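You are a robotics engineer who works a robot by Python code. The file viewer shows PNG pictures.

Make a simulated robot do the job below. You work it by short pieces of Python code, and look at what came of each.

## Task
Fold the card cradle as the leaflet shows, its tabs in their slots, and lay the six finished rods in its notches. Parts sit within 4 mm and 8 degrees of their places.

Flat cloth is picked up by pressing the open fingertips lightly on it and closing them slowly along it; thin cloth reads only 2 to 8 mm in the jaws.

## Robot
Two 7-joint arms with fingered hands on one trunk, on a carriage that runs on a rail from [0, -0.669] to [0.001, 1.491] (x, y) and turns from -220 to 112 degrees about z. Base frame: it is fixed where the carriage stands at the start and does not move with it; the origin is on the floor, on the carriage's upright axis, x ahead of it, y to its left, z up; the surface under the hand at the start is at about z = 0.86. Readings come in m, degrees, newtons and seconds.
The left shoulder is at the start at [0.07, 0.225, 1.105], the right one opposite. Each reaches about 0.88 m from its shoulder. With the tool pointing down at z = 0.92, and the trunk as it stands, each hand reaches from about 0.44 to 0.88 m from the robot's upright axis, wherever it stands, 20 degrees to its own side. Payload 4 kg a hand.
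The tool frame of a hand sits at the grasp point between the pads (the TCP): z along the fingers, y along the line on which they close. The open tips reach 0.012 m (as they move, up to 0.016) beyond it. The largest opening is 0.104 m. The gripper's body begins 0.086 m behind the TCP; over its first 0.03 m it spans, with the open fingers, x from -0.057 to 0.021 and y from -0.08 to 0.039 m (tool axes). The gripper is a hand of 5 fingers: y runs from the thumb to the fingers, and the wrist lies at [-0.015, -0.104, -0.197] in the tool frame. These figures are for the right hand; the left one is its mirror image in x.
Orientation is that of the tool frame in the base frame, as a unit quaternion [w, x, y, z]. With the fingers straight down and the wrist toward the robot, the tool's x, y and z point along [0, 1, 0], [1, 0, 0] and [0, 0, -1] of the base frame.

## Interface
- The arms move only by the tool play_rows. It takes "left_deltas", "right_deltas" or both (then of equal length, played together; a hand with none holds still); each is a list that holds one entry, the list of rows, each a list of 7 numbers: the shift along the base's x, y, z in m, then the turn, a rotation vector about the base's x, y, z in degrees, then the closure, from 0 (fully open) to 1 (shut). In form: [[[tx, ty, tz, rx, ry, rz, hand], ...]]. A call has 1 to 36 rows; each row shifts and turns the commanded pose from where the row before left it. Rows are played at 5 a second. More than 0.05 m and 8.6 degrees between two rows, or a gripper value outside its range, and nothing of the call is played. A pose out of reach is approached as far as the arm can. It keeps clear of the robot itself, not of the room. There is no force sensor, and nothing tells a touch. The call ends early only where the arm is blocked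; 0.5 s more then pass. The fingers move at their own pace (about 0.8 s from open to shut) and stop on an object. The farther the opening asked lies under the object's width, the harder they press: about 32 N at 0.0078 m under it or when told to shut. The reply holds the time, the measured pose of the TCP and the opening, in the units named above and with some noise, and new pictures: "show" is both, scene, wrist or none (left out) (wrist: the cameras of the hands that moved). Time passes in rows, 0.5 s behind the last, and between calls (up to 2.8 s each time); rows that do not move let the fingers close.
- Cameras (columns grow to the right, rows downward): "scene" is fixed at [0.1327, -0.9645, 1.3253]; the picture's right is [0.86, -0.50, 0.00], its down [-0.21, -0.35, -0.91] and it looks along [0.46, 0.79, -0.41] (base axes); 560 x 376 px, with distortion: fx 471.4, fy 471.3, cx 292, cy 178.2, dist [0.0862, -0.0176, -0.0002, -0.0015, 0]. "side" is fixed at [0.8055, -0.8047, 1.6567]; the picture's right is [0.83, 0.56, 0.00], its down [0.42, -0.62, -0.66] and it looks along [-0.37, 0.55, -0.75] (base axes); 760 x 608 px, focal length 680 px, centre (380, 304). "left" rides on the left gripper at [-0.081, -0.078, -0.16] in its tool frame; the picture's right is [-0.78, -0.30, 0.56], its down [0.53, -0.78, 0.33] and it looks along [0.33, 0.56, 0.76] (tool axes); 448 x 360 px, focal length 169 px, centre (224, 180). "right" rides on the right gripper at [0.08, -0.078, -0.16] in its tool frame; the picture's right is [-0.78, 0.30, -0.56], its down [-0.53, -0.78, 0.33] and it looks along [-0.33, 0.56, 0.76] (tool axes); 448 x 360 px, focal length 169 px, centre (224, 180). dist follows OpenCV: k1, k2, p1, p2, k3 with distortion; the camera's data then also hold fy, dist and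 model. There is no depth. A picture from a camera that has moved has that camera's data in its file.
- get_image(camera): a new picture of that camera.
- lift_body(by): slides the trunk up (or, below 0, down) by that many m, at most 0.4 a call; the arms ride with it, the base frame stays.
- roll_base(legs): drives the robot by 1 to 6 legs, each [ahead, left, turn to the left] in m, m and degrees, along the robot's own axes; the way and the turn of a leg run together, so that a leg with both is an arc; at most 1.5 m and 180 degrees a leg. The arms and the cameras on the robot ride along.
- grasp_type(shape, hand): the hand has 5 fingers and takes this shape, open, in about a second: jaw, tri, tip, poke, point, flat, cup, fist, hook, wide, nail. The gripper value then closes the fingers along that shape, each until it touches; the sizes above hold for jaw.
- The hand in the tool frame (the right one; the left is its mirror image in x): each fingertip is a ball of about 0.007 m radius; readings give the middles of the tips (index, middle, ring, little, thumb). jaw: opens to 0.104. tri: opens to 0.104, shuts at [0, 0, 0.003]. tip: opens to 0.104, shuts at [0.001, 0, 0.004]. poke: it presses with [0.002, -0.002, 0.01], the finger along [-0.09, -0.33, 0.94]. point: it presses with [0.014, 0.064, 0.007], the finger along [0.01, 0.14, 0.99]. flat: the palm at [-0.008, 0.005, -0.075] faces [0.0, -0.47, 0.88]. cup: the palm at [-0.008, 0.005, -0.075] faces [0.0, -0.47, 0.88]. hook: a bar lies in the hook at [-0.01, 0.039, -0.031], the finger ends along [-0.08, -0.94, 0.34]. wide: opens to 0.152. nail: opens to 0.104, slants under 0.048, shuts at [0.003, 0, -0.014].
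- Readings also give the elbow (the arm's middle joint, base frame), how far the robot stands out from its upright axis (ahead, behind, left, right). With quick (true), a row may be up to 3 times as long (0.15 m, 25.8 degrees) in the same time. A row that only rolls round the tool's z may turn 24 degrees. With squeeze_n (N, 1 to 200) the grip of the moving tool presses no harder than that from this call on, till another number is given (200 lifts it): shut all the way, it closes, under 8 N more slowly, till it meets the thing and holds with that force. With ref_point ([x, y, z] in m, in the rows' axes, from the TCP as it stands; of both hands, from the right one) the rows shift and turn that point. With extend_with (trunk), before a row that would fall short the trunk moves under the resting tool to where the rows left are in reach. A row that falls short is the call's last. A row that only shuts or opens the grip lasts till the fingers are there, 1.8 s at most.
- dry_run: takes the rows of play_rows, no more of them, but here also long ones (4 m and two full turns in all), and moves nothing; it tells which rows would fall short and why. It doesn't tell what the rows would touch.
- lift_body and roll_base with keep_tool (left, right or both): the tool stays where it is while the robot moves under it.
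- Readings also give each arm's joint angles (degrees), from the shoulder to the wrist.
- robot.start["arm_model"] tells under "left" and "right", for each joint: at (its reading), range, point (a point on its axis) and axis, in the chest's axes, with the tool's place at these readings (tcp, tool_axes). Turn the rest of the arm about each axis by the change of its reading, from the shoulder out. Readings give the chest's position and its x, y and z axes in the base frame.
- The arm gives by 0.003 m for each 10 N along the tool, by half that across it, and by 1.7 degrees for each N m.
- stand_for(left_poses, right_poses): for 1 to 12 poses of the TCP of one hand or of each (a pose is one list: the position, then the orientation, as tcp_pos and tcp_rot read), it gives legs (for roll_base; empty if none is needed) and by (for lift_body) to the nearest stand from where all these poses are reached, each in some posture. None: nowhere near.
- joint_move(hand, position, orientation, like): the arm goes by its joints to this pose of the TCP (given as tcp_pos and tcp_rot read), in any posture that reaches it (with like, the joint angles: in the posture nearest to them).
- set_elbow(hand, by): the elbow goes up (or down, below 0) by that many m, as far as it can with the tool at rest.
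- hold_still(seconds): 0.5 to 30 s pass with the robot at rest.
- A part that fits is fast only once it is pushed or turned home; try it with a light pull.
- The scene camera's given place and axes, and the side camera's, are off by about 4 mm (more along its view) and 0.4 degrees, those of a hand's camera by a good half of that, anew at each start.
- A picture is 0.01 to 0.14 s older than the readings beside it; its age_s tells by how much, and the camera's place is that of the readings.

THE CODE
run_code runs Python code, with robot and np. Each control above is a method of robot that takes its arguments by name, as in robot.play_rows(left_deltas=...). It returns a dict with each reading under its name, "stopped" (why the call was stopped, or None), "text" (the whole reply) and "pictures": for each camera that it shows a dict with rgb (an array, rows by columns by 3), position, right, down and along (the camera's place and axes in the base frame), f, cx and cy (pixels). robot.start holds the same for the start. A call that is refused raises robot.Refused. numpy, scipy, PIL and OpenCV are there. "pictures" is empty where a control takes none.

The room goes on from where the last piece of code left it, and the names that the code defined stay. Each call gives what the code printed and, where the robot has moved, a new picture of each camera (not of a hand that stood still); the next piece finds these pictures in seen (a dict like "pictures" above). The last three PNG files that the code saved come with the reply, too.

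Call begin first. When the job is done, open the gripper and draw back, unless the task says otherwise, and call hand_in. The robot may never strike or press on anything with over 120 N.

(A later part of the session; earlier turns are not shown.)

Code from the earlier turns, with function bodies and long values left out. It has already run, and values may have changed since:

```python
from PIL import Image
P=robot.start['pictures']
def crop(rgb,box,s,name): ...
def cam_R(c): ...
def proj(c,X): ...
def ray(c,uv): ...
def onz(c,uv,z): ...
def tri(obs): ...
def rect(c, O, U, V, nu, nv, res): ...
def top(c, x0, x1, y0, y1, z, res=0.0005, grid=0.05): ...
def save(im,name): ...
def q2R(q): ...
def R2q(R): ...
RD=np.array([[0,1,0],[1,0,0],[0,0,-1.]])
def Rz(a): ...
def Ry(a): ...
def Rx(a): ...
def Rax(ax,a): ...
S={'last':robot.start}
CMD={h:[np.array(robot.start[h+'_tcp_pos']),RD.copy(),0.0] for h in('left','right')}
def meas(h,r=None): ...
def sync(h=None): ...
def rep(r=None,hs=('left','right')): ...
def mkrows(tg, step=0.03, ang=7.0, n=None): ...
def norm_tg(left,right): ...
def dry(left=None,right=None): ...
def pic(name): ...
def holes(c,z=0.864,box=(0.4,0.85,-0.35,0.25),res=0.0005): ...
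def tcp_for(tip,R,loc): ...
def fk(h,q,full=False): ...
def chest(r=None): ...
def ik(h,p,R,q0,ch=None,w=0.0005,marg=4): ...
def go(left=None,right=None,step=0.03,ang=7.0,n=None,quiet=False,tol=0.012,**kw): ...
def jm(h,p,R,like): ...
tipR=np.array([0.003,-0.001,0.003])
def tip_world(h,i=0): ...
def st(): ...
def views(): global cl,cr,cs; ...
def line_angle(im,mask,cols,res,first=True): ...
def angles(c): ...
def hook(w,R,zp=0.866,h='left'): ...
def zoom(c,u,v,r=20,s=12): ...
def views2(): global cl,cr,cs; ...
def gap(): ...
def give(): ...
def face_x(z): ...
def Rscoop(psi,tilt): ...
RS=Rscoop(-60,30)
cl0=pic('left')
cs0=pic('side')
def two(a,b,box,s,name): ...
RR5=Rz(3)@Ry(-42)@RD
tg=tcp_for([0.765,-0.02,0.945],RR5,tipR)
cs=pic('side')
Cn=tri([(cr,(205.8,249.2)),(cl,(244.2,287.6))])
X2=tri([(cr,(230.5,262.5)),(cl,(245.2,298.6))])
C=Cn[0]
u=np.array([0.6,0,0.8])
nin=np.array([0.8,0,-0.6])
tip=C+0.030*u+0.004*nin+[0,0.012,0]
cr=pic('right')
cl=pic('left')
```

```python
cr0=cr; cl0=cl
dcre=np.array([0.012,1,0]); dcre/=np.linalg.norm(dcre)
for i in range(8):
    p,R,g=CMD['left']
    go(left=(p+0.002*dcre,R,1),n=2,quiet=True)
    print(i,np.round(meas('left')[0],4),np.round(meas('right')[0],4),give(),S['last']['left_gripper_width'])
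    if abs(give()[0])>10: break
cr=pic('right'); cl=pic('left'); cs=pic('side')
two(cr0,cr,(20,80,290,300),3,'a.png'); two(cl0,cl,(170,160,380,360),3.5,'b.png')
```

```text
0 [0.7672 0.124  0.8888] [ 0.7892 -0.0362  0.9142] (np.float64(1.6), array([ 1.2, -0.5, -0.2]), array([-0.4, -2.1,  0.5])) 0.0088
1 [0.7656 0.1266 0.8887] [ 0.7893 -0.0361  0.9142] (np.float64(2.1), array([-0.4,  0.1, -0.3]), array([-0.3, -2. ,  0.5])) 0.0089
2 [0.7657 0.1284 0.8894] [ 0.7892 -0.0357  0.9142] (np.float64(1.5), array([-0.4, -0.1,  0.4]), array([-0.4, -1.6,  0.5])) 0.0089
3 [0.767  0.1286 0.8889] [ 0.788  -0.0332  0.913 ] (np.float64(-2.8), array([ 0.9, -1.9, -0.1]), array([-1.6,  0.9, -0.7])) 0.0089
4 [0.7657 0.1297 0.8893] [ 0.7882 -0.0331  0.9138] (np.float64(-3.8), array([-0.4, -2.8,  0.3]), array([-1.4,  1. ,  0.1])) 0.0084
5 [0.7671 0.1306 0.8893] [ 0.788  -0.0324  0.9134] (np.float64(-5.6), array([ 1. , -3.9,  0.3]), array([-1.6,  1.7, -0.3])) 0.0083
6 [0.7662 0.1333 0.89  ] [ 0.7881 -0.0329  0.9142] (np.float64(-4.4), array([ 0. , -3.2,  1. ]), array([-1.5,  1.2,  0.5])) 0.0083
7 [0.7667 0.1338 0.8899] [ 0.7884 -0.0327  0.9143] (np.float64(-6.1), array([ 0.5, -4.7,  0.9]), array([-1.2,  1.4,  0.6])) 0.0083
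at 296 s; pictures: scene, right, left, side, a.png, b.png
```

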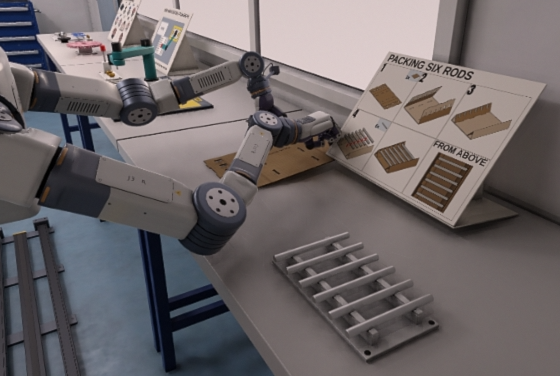

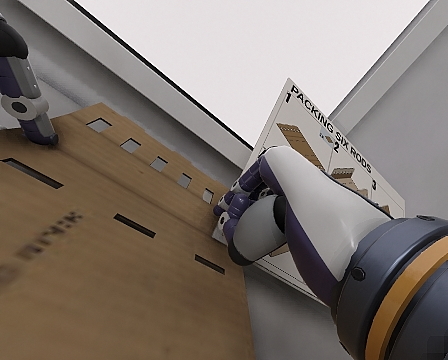

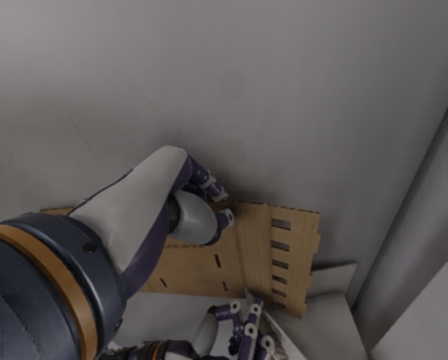

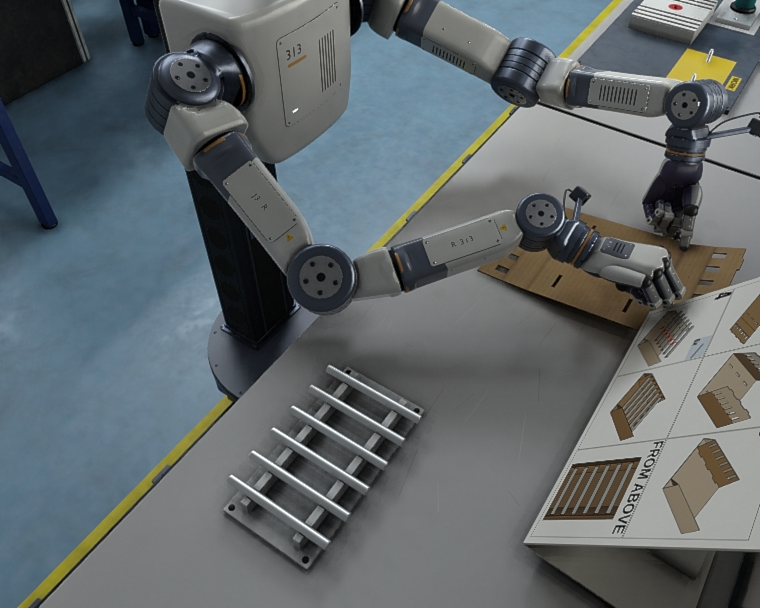

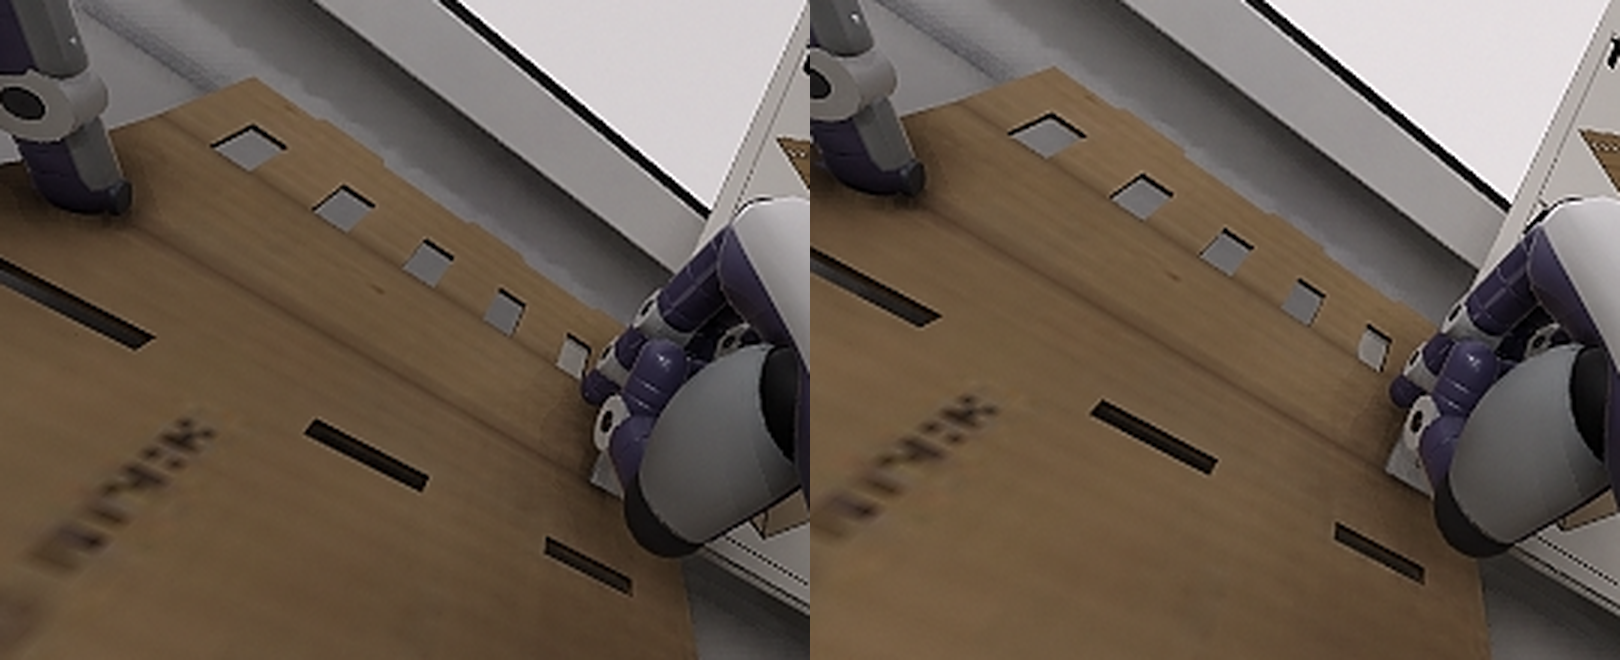

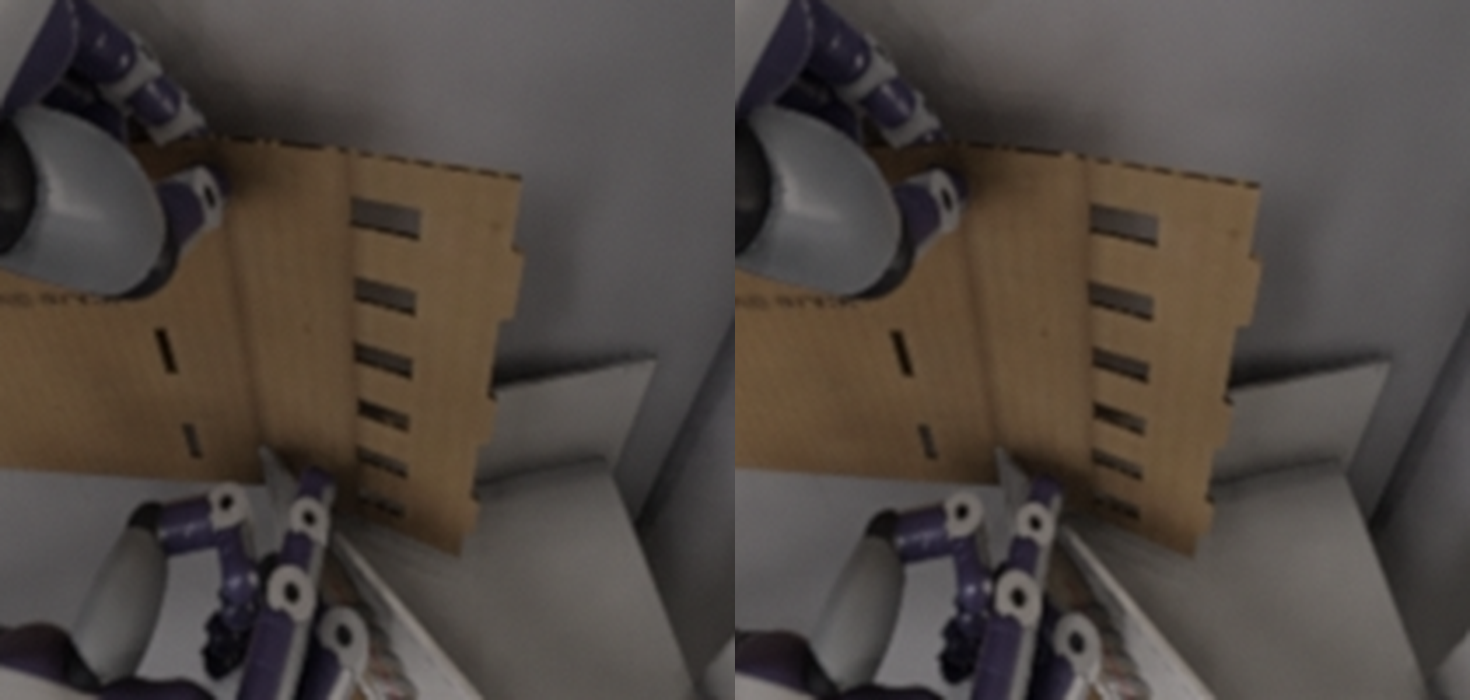

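```python
cr0=cr; cl0=cl
def circle(h,r,N,k=8,rz=None):
    p,R,g=CMD[h]; p=p.copy(); rz=r if rz is None else rz
    pts=[]
    for i in range(N*k):
        a=2*np.pi*(i+1)/k
        pts.append((p+[r*np.sin(a),0,rz*(1-np.cos(a))],R,g))
    go(**{h:pts},quiet=True)
for r in (0.002,0.004,0.006):
    circle('left',r,3)
    print(r,np.round(meas('left')[0],4),np.round(meas('right')[0],4),give(),S['last']['left_gripper_width'])
cr=pic('right'); cl=pic('left'); cs=pic('side')
two(cr0,cr,(20,80,290,300),3,'a.png'); two(cl0,cl,(170,160,380,360),3.5,'b.png')
```

```text
0.002 [0.7654 0.1353 0.8894] [ 0.7886 -0.0326  0.914 ] (np.float64(-4.7), array([-0.8, -3.2,  0.4]), array([-1. ,  1.5,  0.3])) 0.0083
0.004 [0.7659 0.1356 0.8897] [ 0.7883 -0.03    0.9134] (np.float64(-7.0), array([-0.3, -2.9,  0.7]), array([-1.3,  4.1, -0.3])) 0.0083
0.006 [0.7658 0.1357 0.8892] [ 0.7885 -0.0303  0.913 ] (np.float64(-6.6), array([-0.4, -2.8,  0.2]), array([-1.1,  3.8, -0.7])) 0.0083
at 312 s; pictures: scene, side, a.png, b.png
```

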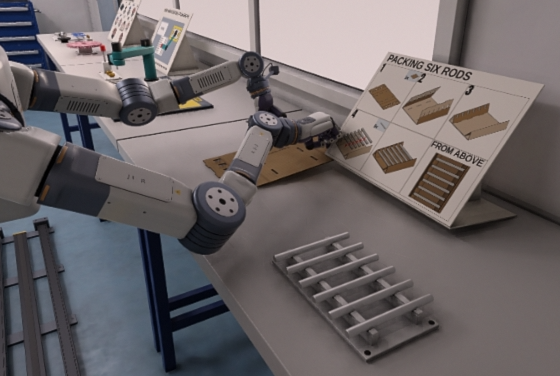

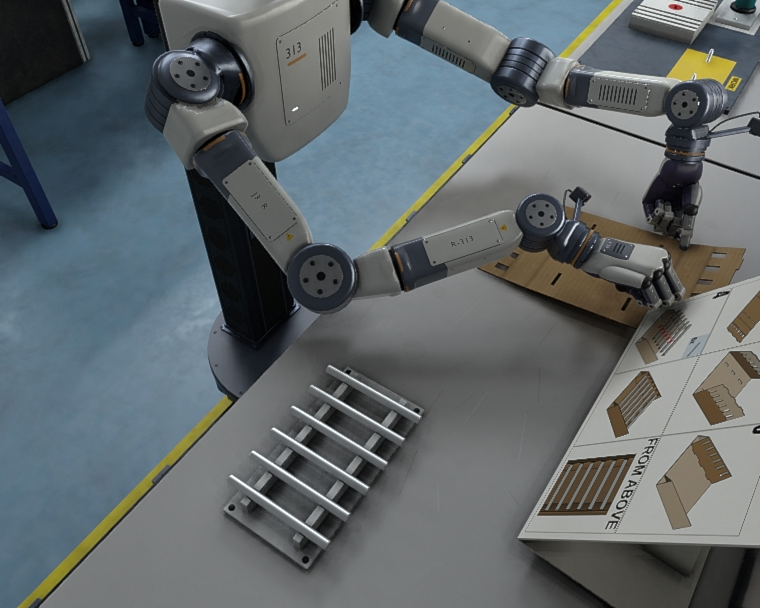

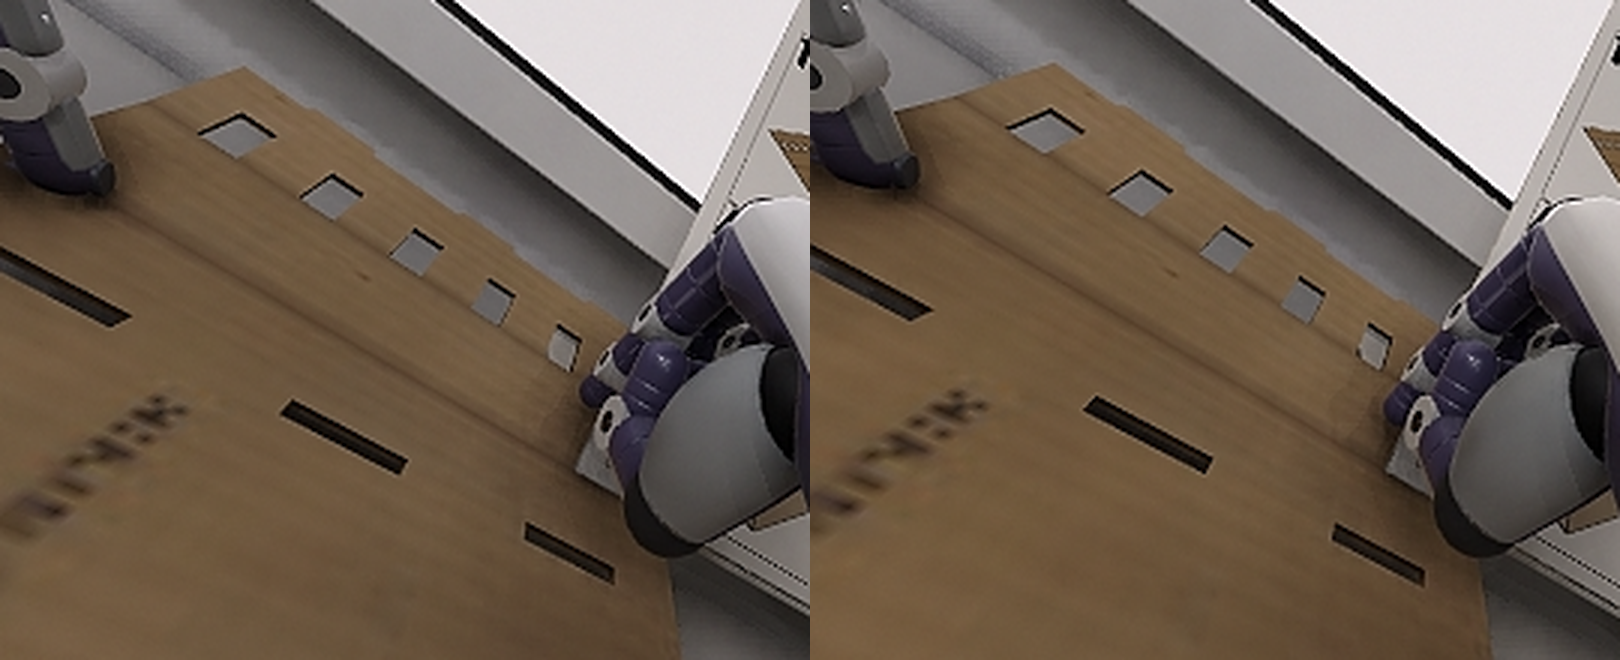

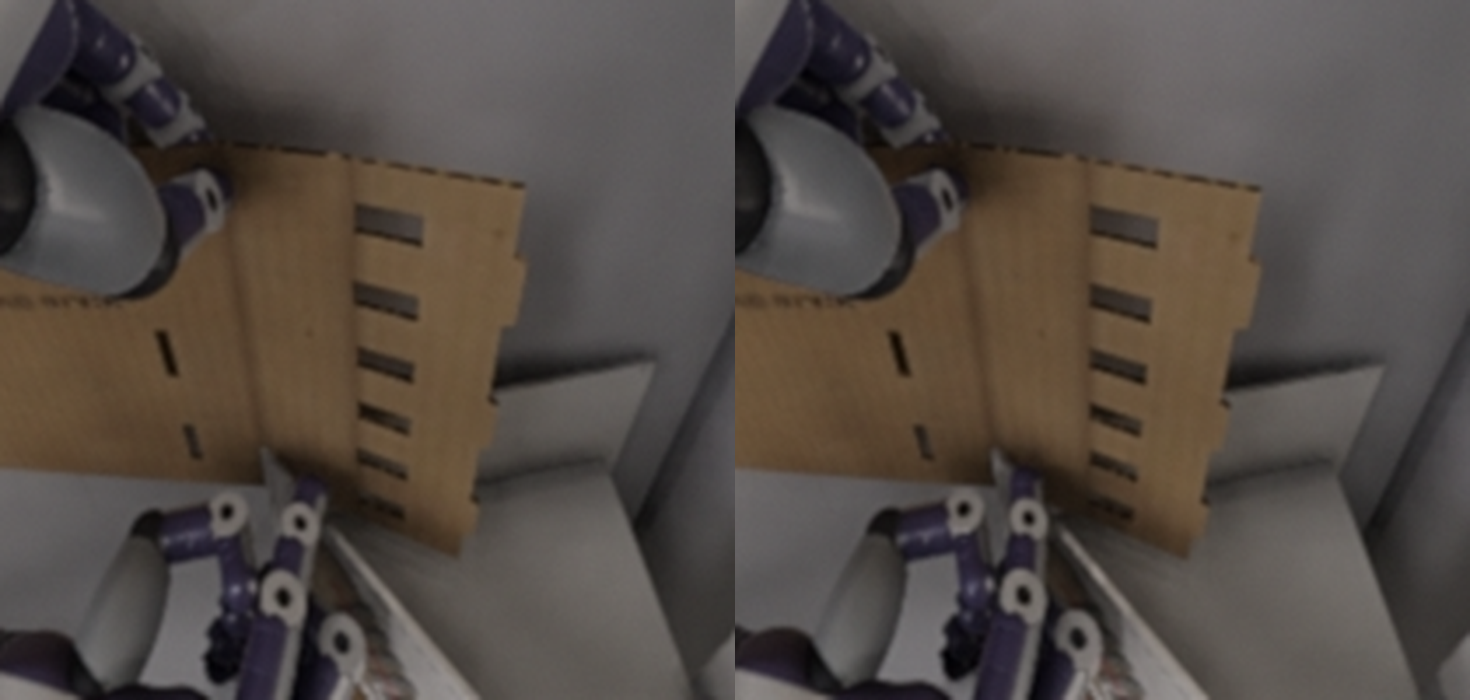

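```python
p,R,g=CMD['left']; go(left=(p-[0,0.008,0],R,1),step=0.003,quiet=True); print(give())
print(P.keys())
save(top(P['side'],0.3,0.95,-0.6,0.25,0.863,0.0007),'a.png')
crop(P['right']['rgb'],(0,0,448,360),2.5,'b.png'); crop(P['left']['rgb'],(0,0,448,360),2.5,'c.png')
import os; print([f for f in os.listdir('.')][:50])
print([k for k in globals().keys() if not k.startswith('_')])
```

```text
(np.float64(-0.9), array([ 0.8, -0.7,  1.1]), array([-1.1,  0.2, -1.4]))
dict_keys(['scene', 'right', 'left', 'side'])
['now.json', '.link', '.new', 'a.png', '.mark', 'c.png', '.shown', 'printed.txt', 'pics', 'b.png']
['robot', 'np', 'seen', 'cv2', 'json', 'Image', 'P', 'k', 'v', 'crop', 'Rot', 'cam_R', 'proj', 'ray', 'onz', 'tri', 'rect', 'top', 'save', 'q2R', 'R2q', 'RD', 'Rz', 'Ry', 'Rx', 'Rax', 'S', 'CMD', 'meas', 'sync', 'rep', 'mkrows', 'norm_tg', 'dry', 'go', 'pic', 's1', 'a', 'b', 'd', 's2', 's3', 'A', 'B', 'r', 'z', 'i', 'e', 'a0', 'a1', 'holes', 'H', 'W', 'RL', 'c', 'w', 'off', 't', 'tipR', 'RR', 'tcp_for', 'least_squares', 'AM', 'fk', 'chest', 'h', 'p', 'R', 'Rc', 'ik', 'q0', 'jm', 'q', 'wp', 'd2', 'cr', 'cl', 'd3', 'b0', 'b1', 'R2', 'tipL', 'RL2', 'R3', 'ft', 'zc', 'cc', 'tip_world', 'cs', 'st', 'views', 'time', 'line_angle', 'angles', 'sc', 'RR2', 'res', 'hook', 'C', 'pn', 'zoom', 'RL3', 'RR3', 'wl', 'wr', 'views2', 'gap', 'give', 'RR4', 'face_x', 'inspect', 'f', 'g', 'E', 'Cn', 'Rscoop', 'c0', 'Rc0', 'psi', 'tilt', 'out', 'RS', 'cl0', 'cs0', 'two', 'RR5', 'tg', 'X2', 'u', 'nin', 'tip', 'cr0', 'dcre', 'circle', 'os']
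at 313 s; pictures: scene, right, left, side, a.png, b.png, c.png
```

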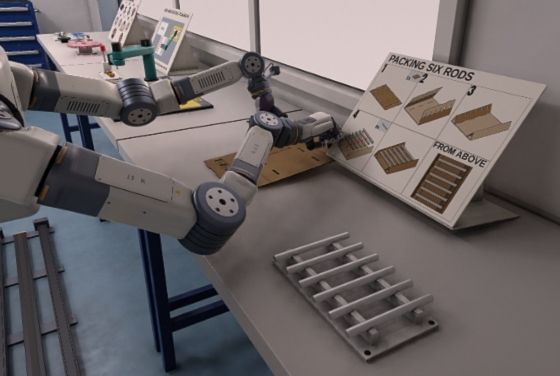

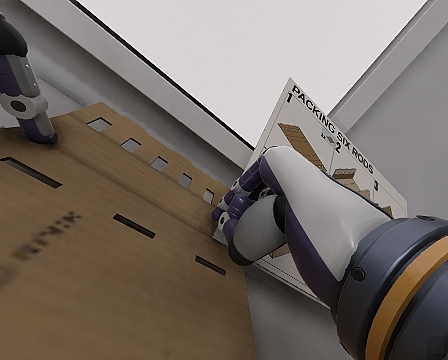

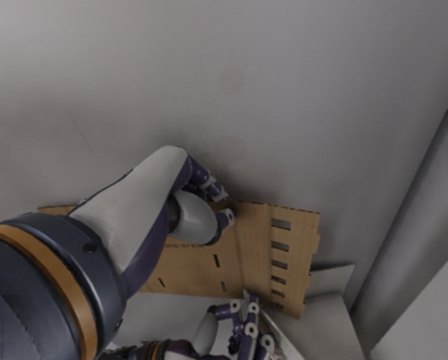

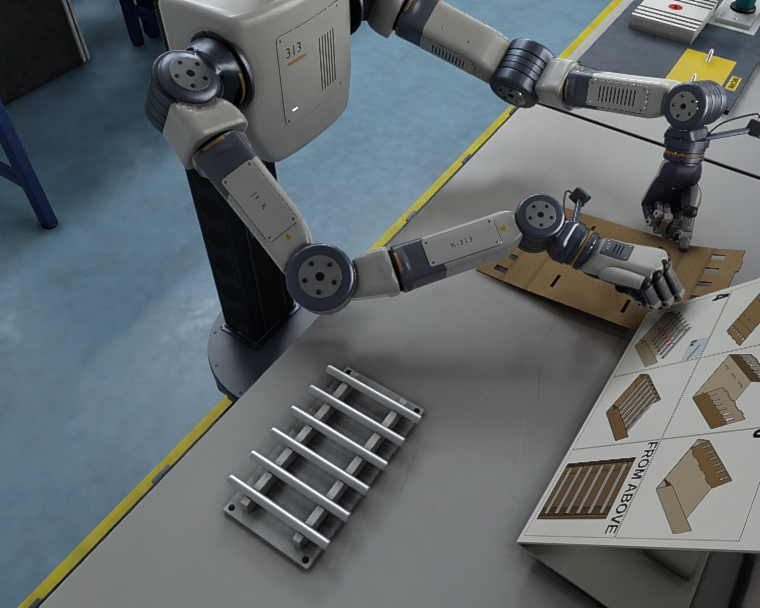

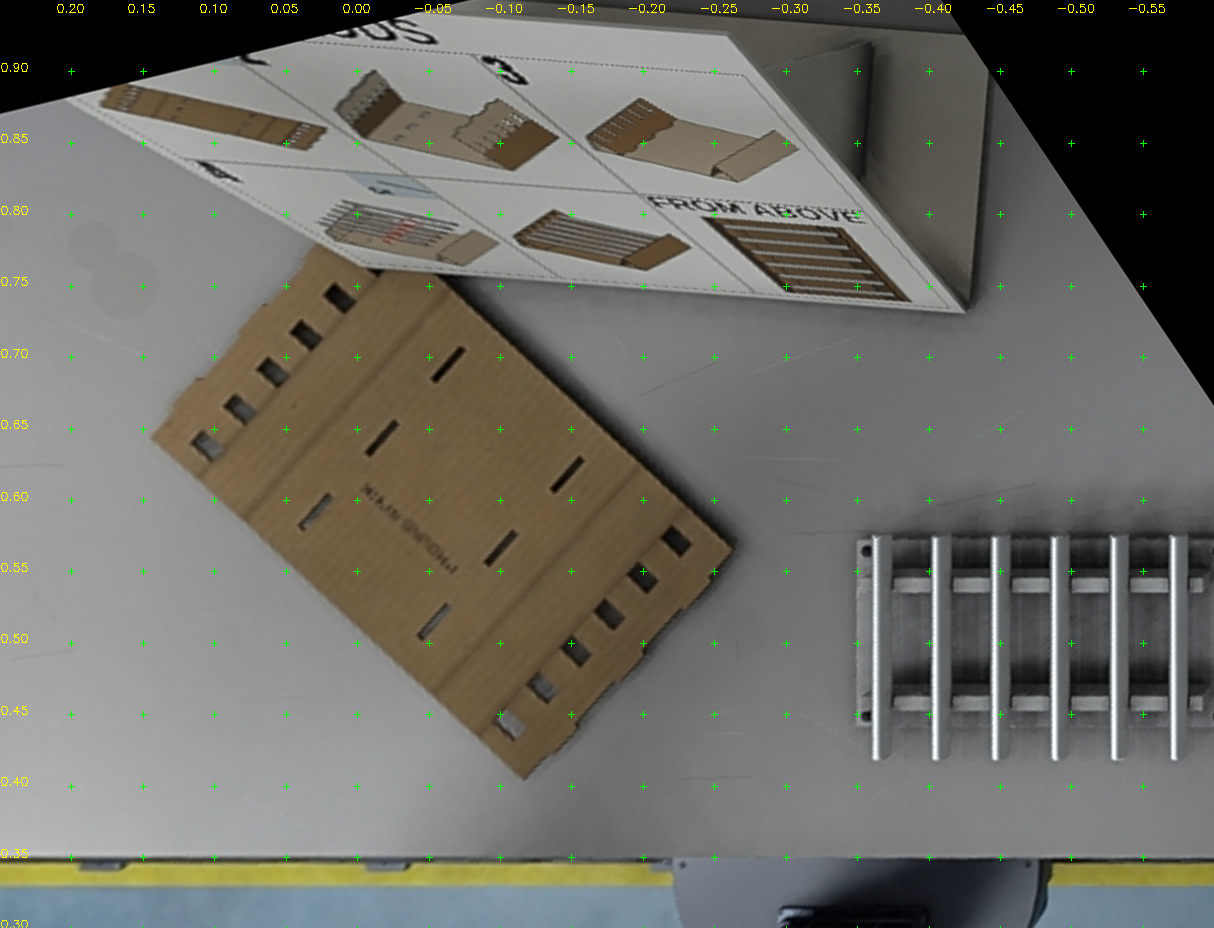

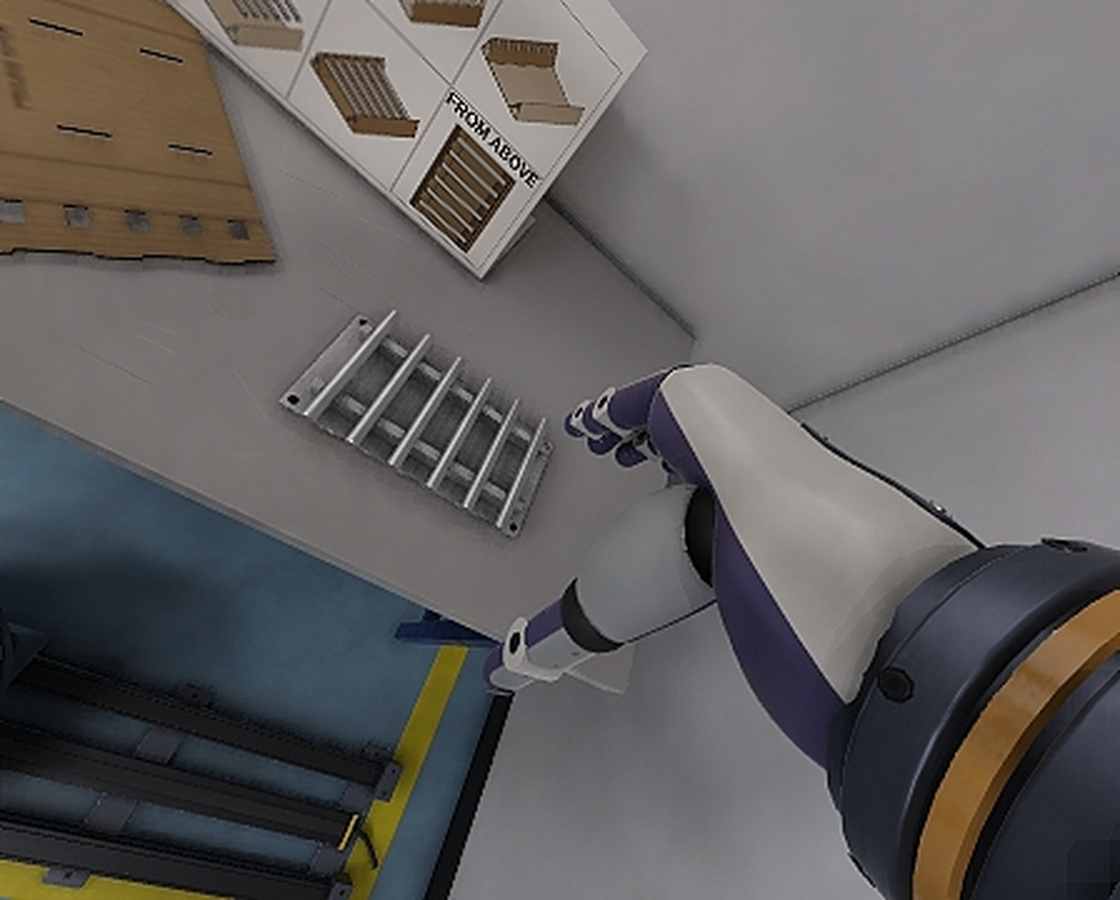

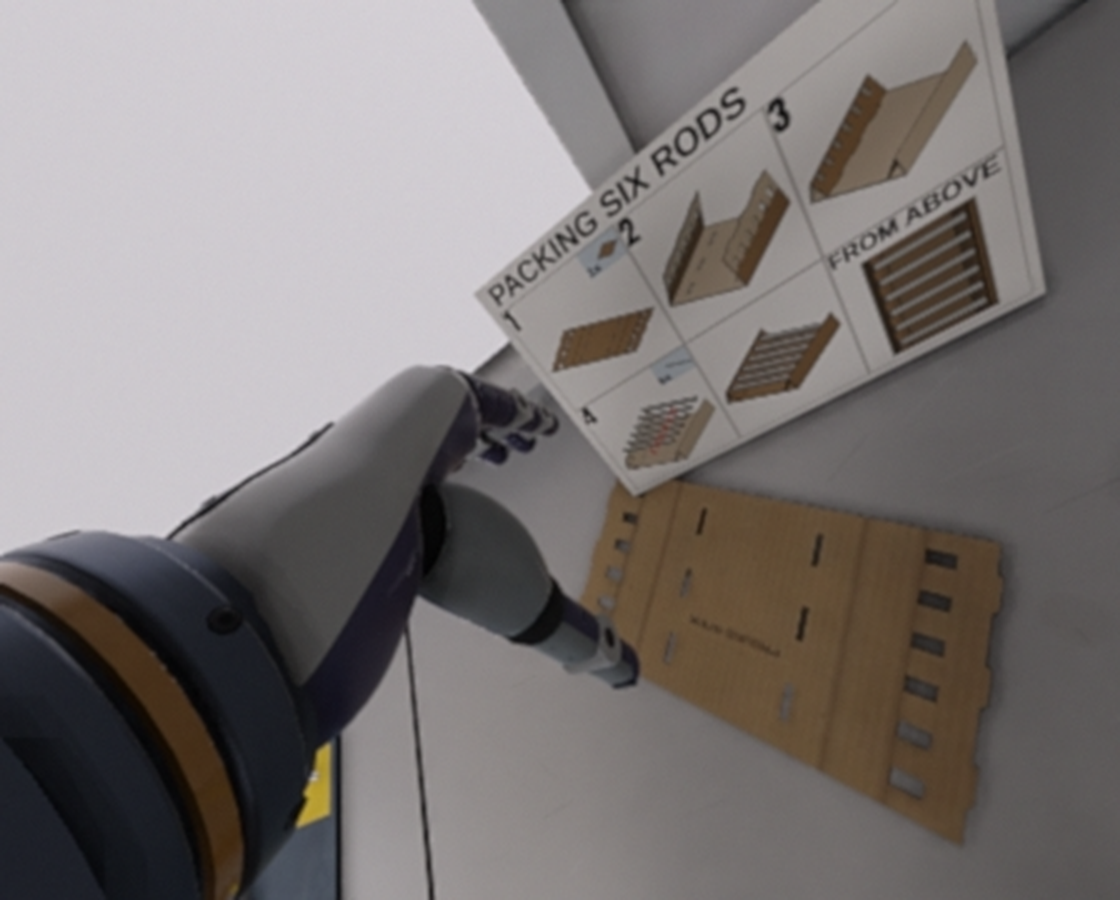

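```python
p,R,g=CMD['left']; go(left=(p+[0,0.007,0],R,1),step=0.003,quiet=True); print(give())
cr0=pic('right'); cl0=pic('left'); cs0=pic('side'); cc0=pic('scene')
pl,Rl,_=CMD['left']; pr,Rr,_=CMD['right']
go(left=(pl+[0.003,0,0.02],Ry(-7)@Rl,1),right=(pr+[0.006,0,0.018],Rr,0),n=8)
print(give())
cr=pic('right'); cl=pic('left'); cs=pic('side'); cc=pic('scene')
two(cc0,cc,(190,40,560,250),2.2,'a.png'); two(cl0,cl,(170,160,380,360),3.5,'b.png'); two(cs0,cs,(470,180,760,600),2.5,'c.png')
```

```text
(np.float64(-7.1), array([-0.7, -4.5,  0.9]), array([-0.5,  2.6, -0.4]))
left p [0.7694 0.134  0.9092] err mm [ 0.2 -3.5  0.2] rot err [-0.1 -0.1 -0.4] w 0.0084 q [66.4, 15.7, -33.2, 54.6, 53.1, -87.0, 137.4] elb [0.3775, 0.3056, 0.989]
right p [ 0.7955 -0.0334  0.931 ] err mm [-0.1  0.7 -0.7] rot err [-0.   0.2  0.2] w 0.0 q [60.8, 13.3, -58.7, 74.1, -9.1, -51.2, 64.0] elb [0.3638, -0.2871, 0.9528]
t 315.7 stopped None chest [-0.0014, 0.0004, 1.1054]
(np.float64(-4.2), array([ 0.2, -3.5,  0.2]), array([-0.1,  0.7, -0.7]))
at 316 s; pictures: scene, right, left, side, a.png, b.png, c.png
```

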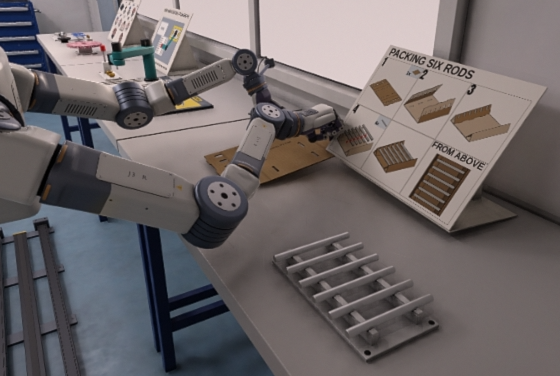

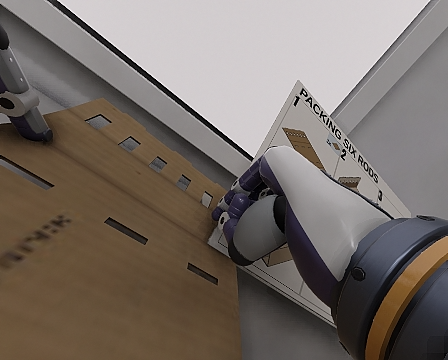

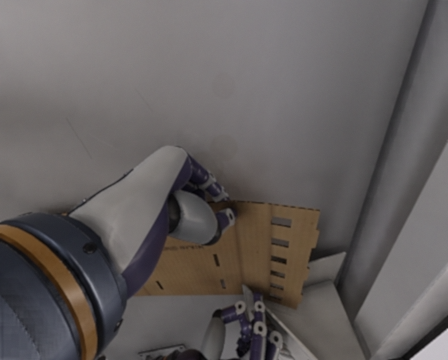

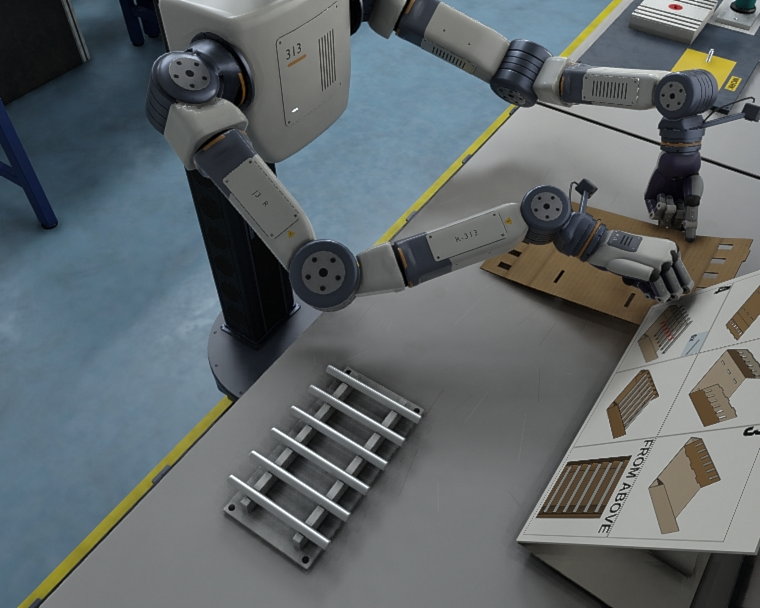

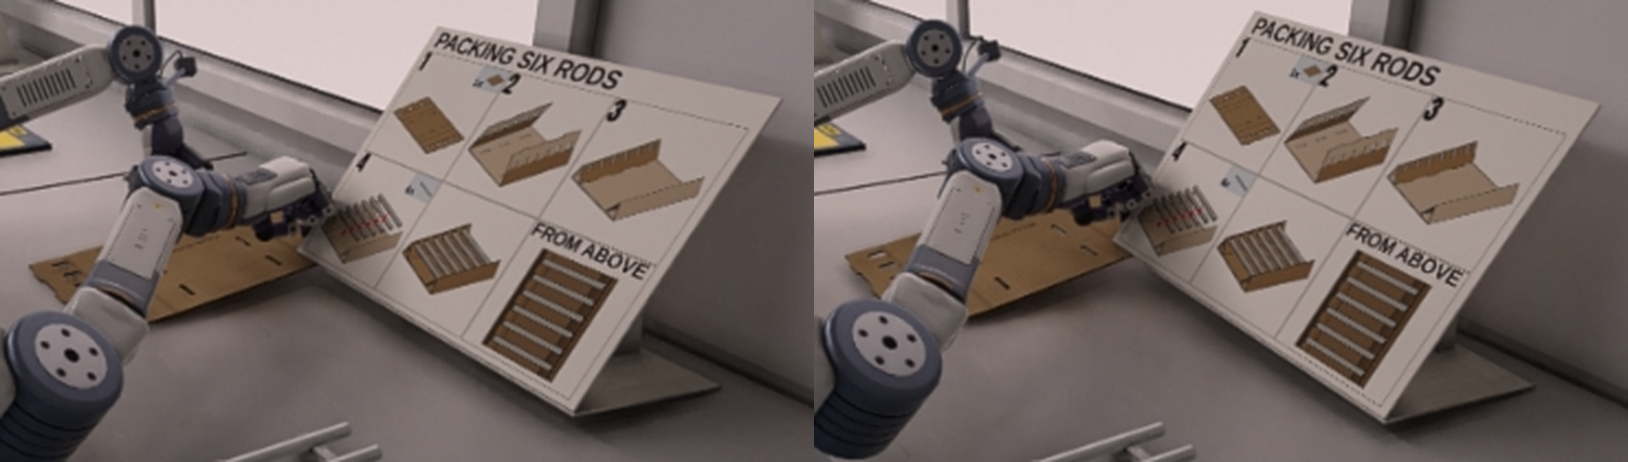

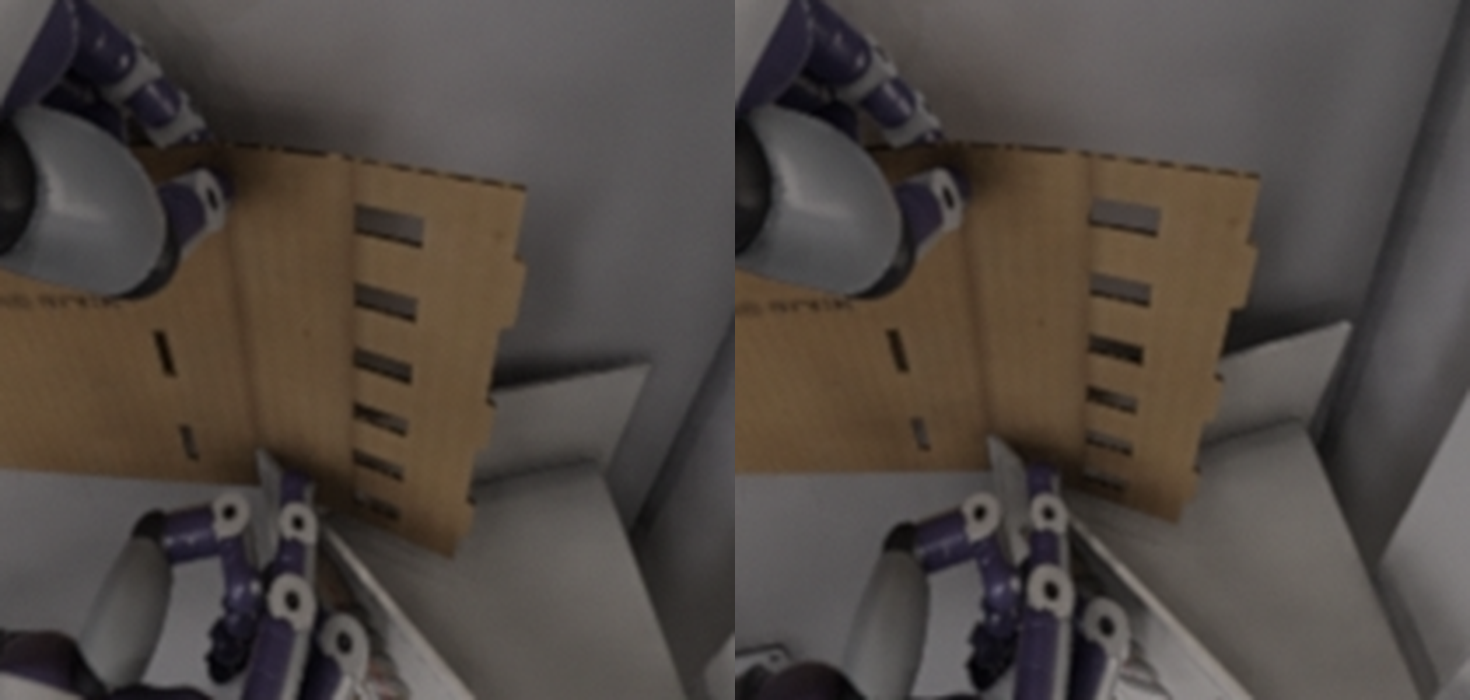

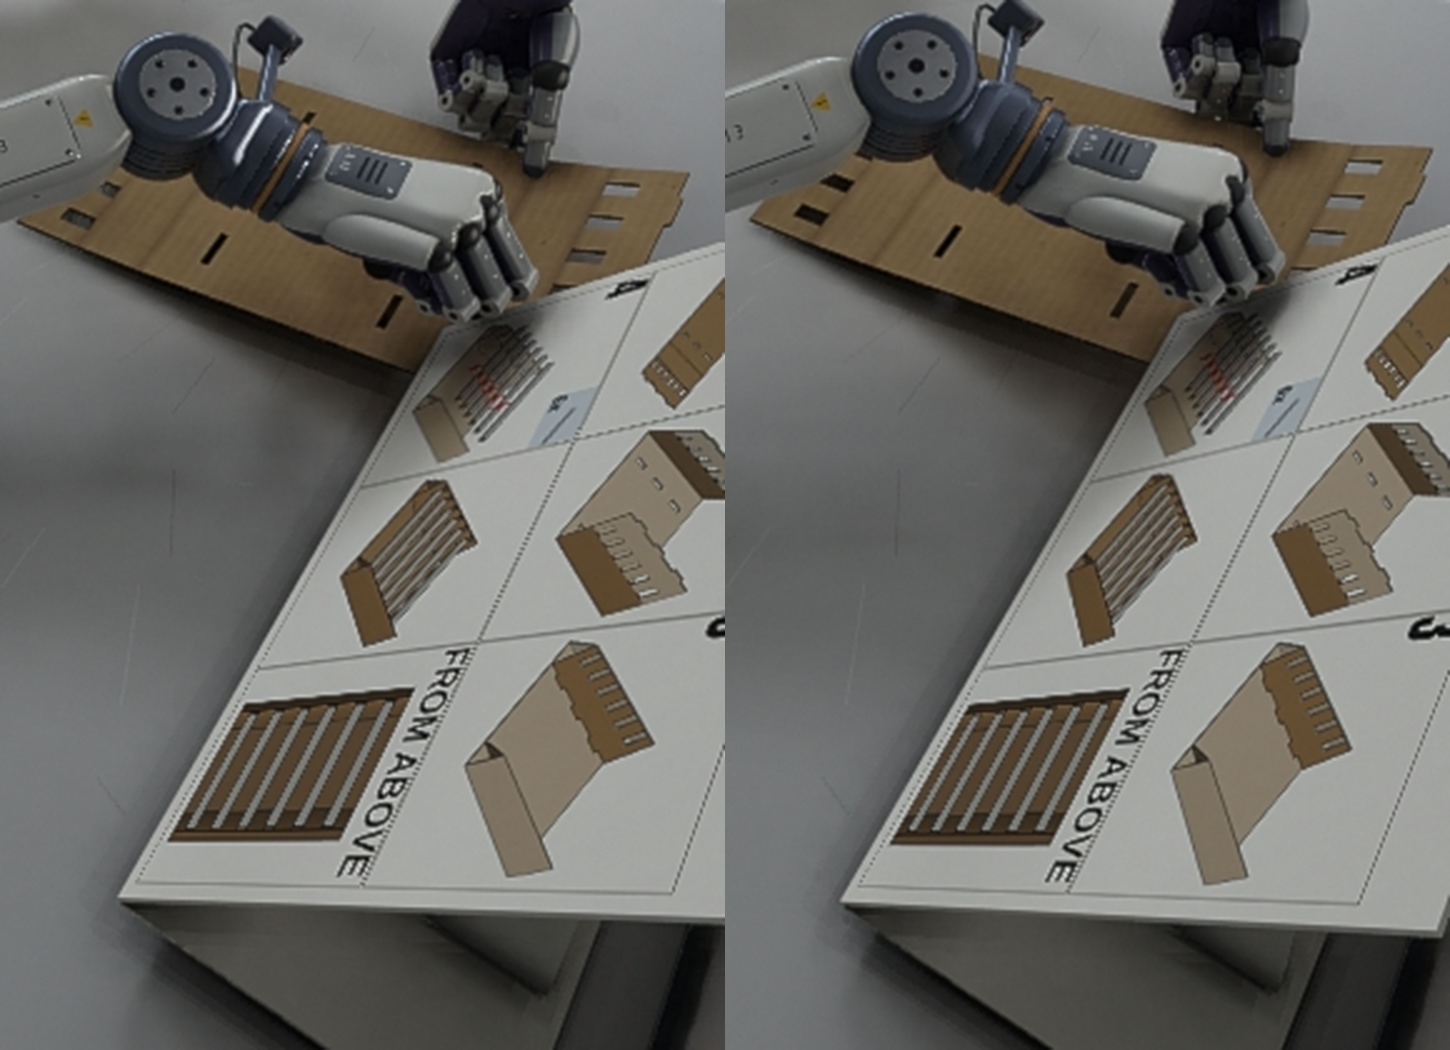

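```python
go(left=(pl+[0,-0.003,0],Rl,1),right=(pr,Rr,0),n=8,quiet=True)
p,R,g=CMD['left']; go(left=(p-[0,0.005,0],R,1),step=0.003,quiet=True); print(give())
p,R,g=CMD['left']; go(left=(p+[0,0,0.001],R,0.76),n=5,quiet=True)
pr,Rr,_=CMD['right']
go(right=[(pr+[0,0.008,0],Rr,0),(pr+[-0.03,0.008,0.03],Rr,0)],step=0.01,quiet=True)
p,R,g=CMD['left']; go(left=[(p+[-0.003,0.04,0],R,0.76)],step=0.01)
cr=pic('right'); cl=pic('left'); cs=pic('side')
crop(cr['rgb'],(130,100,310,280),6,'a.png'); crop(cl['rgb'],(170,150,380,360),5,'b.png')
```

```text
(np.float64(2.3), array([0. , 0.5, 0.3]), array([-1.2, -1.8,  0.7]))
left p [0.7629 0.1694 0.8908] err mm [-0.3 -0.1  0.8] rot err [0.1 0.1 0.2] w 0.0265 q [68.7, 16.2, -32.1, 46.5, 54.5, -91.5, 133.7] elb [0.3815, 0.3112, 1.0006]
t 323.8 stopped None chest [-0.0014, 0.0002, 1.1054]
at 324 s; pictures: scene, right, left, side, a.png, b.png
```

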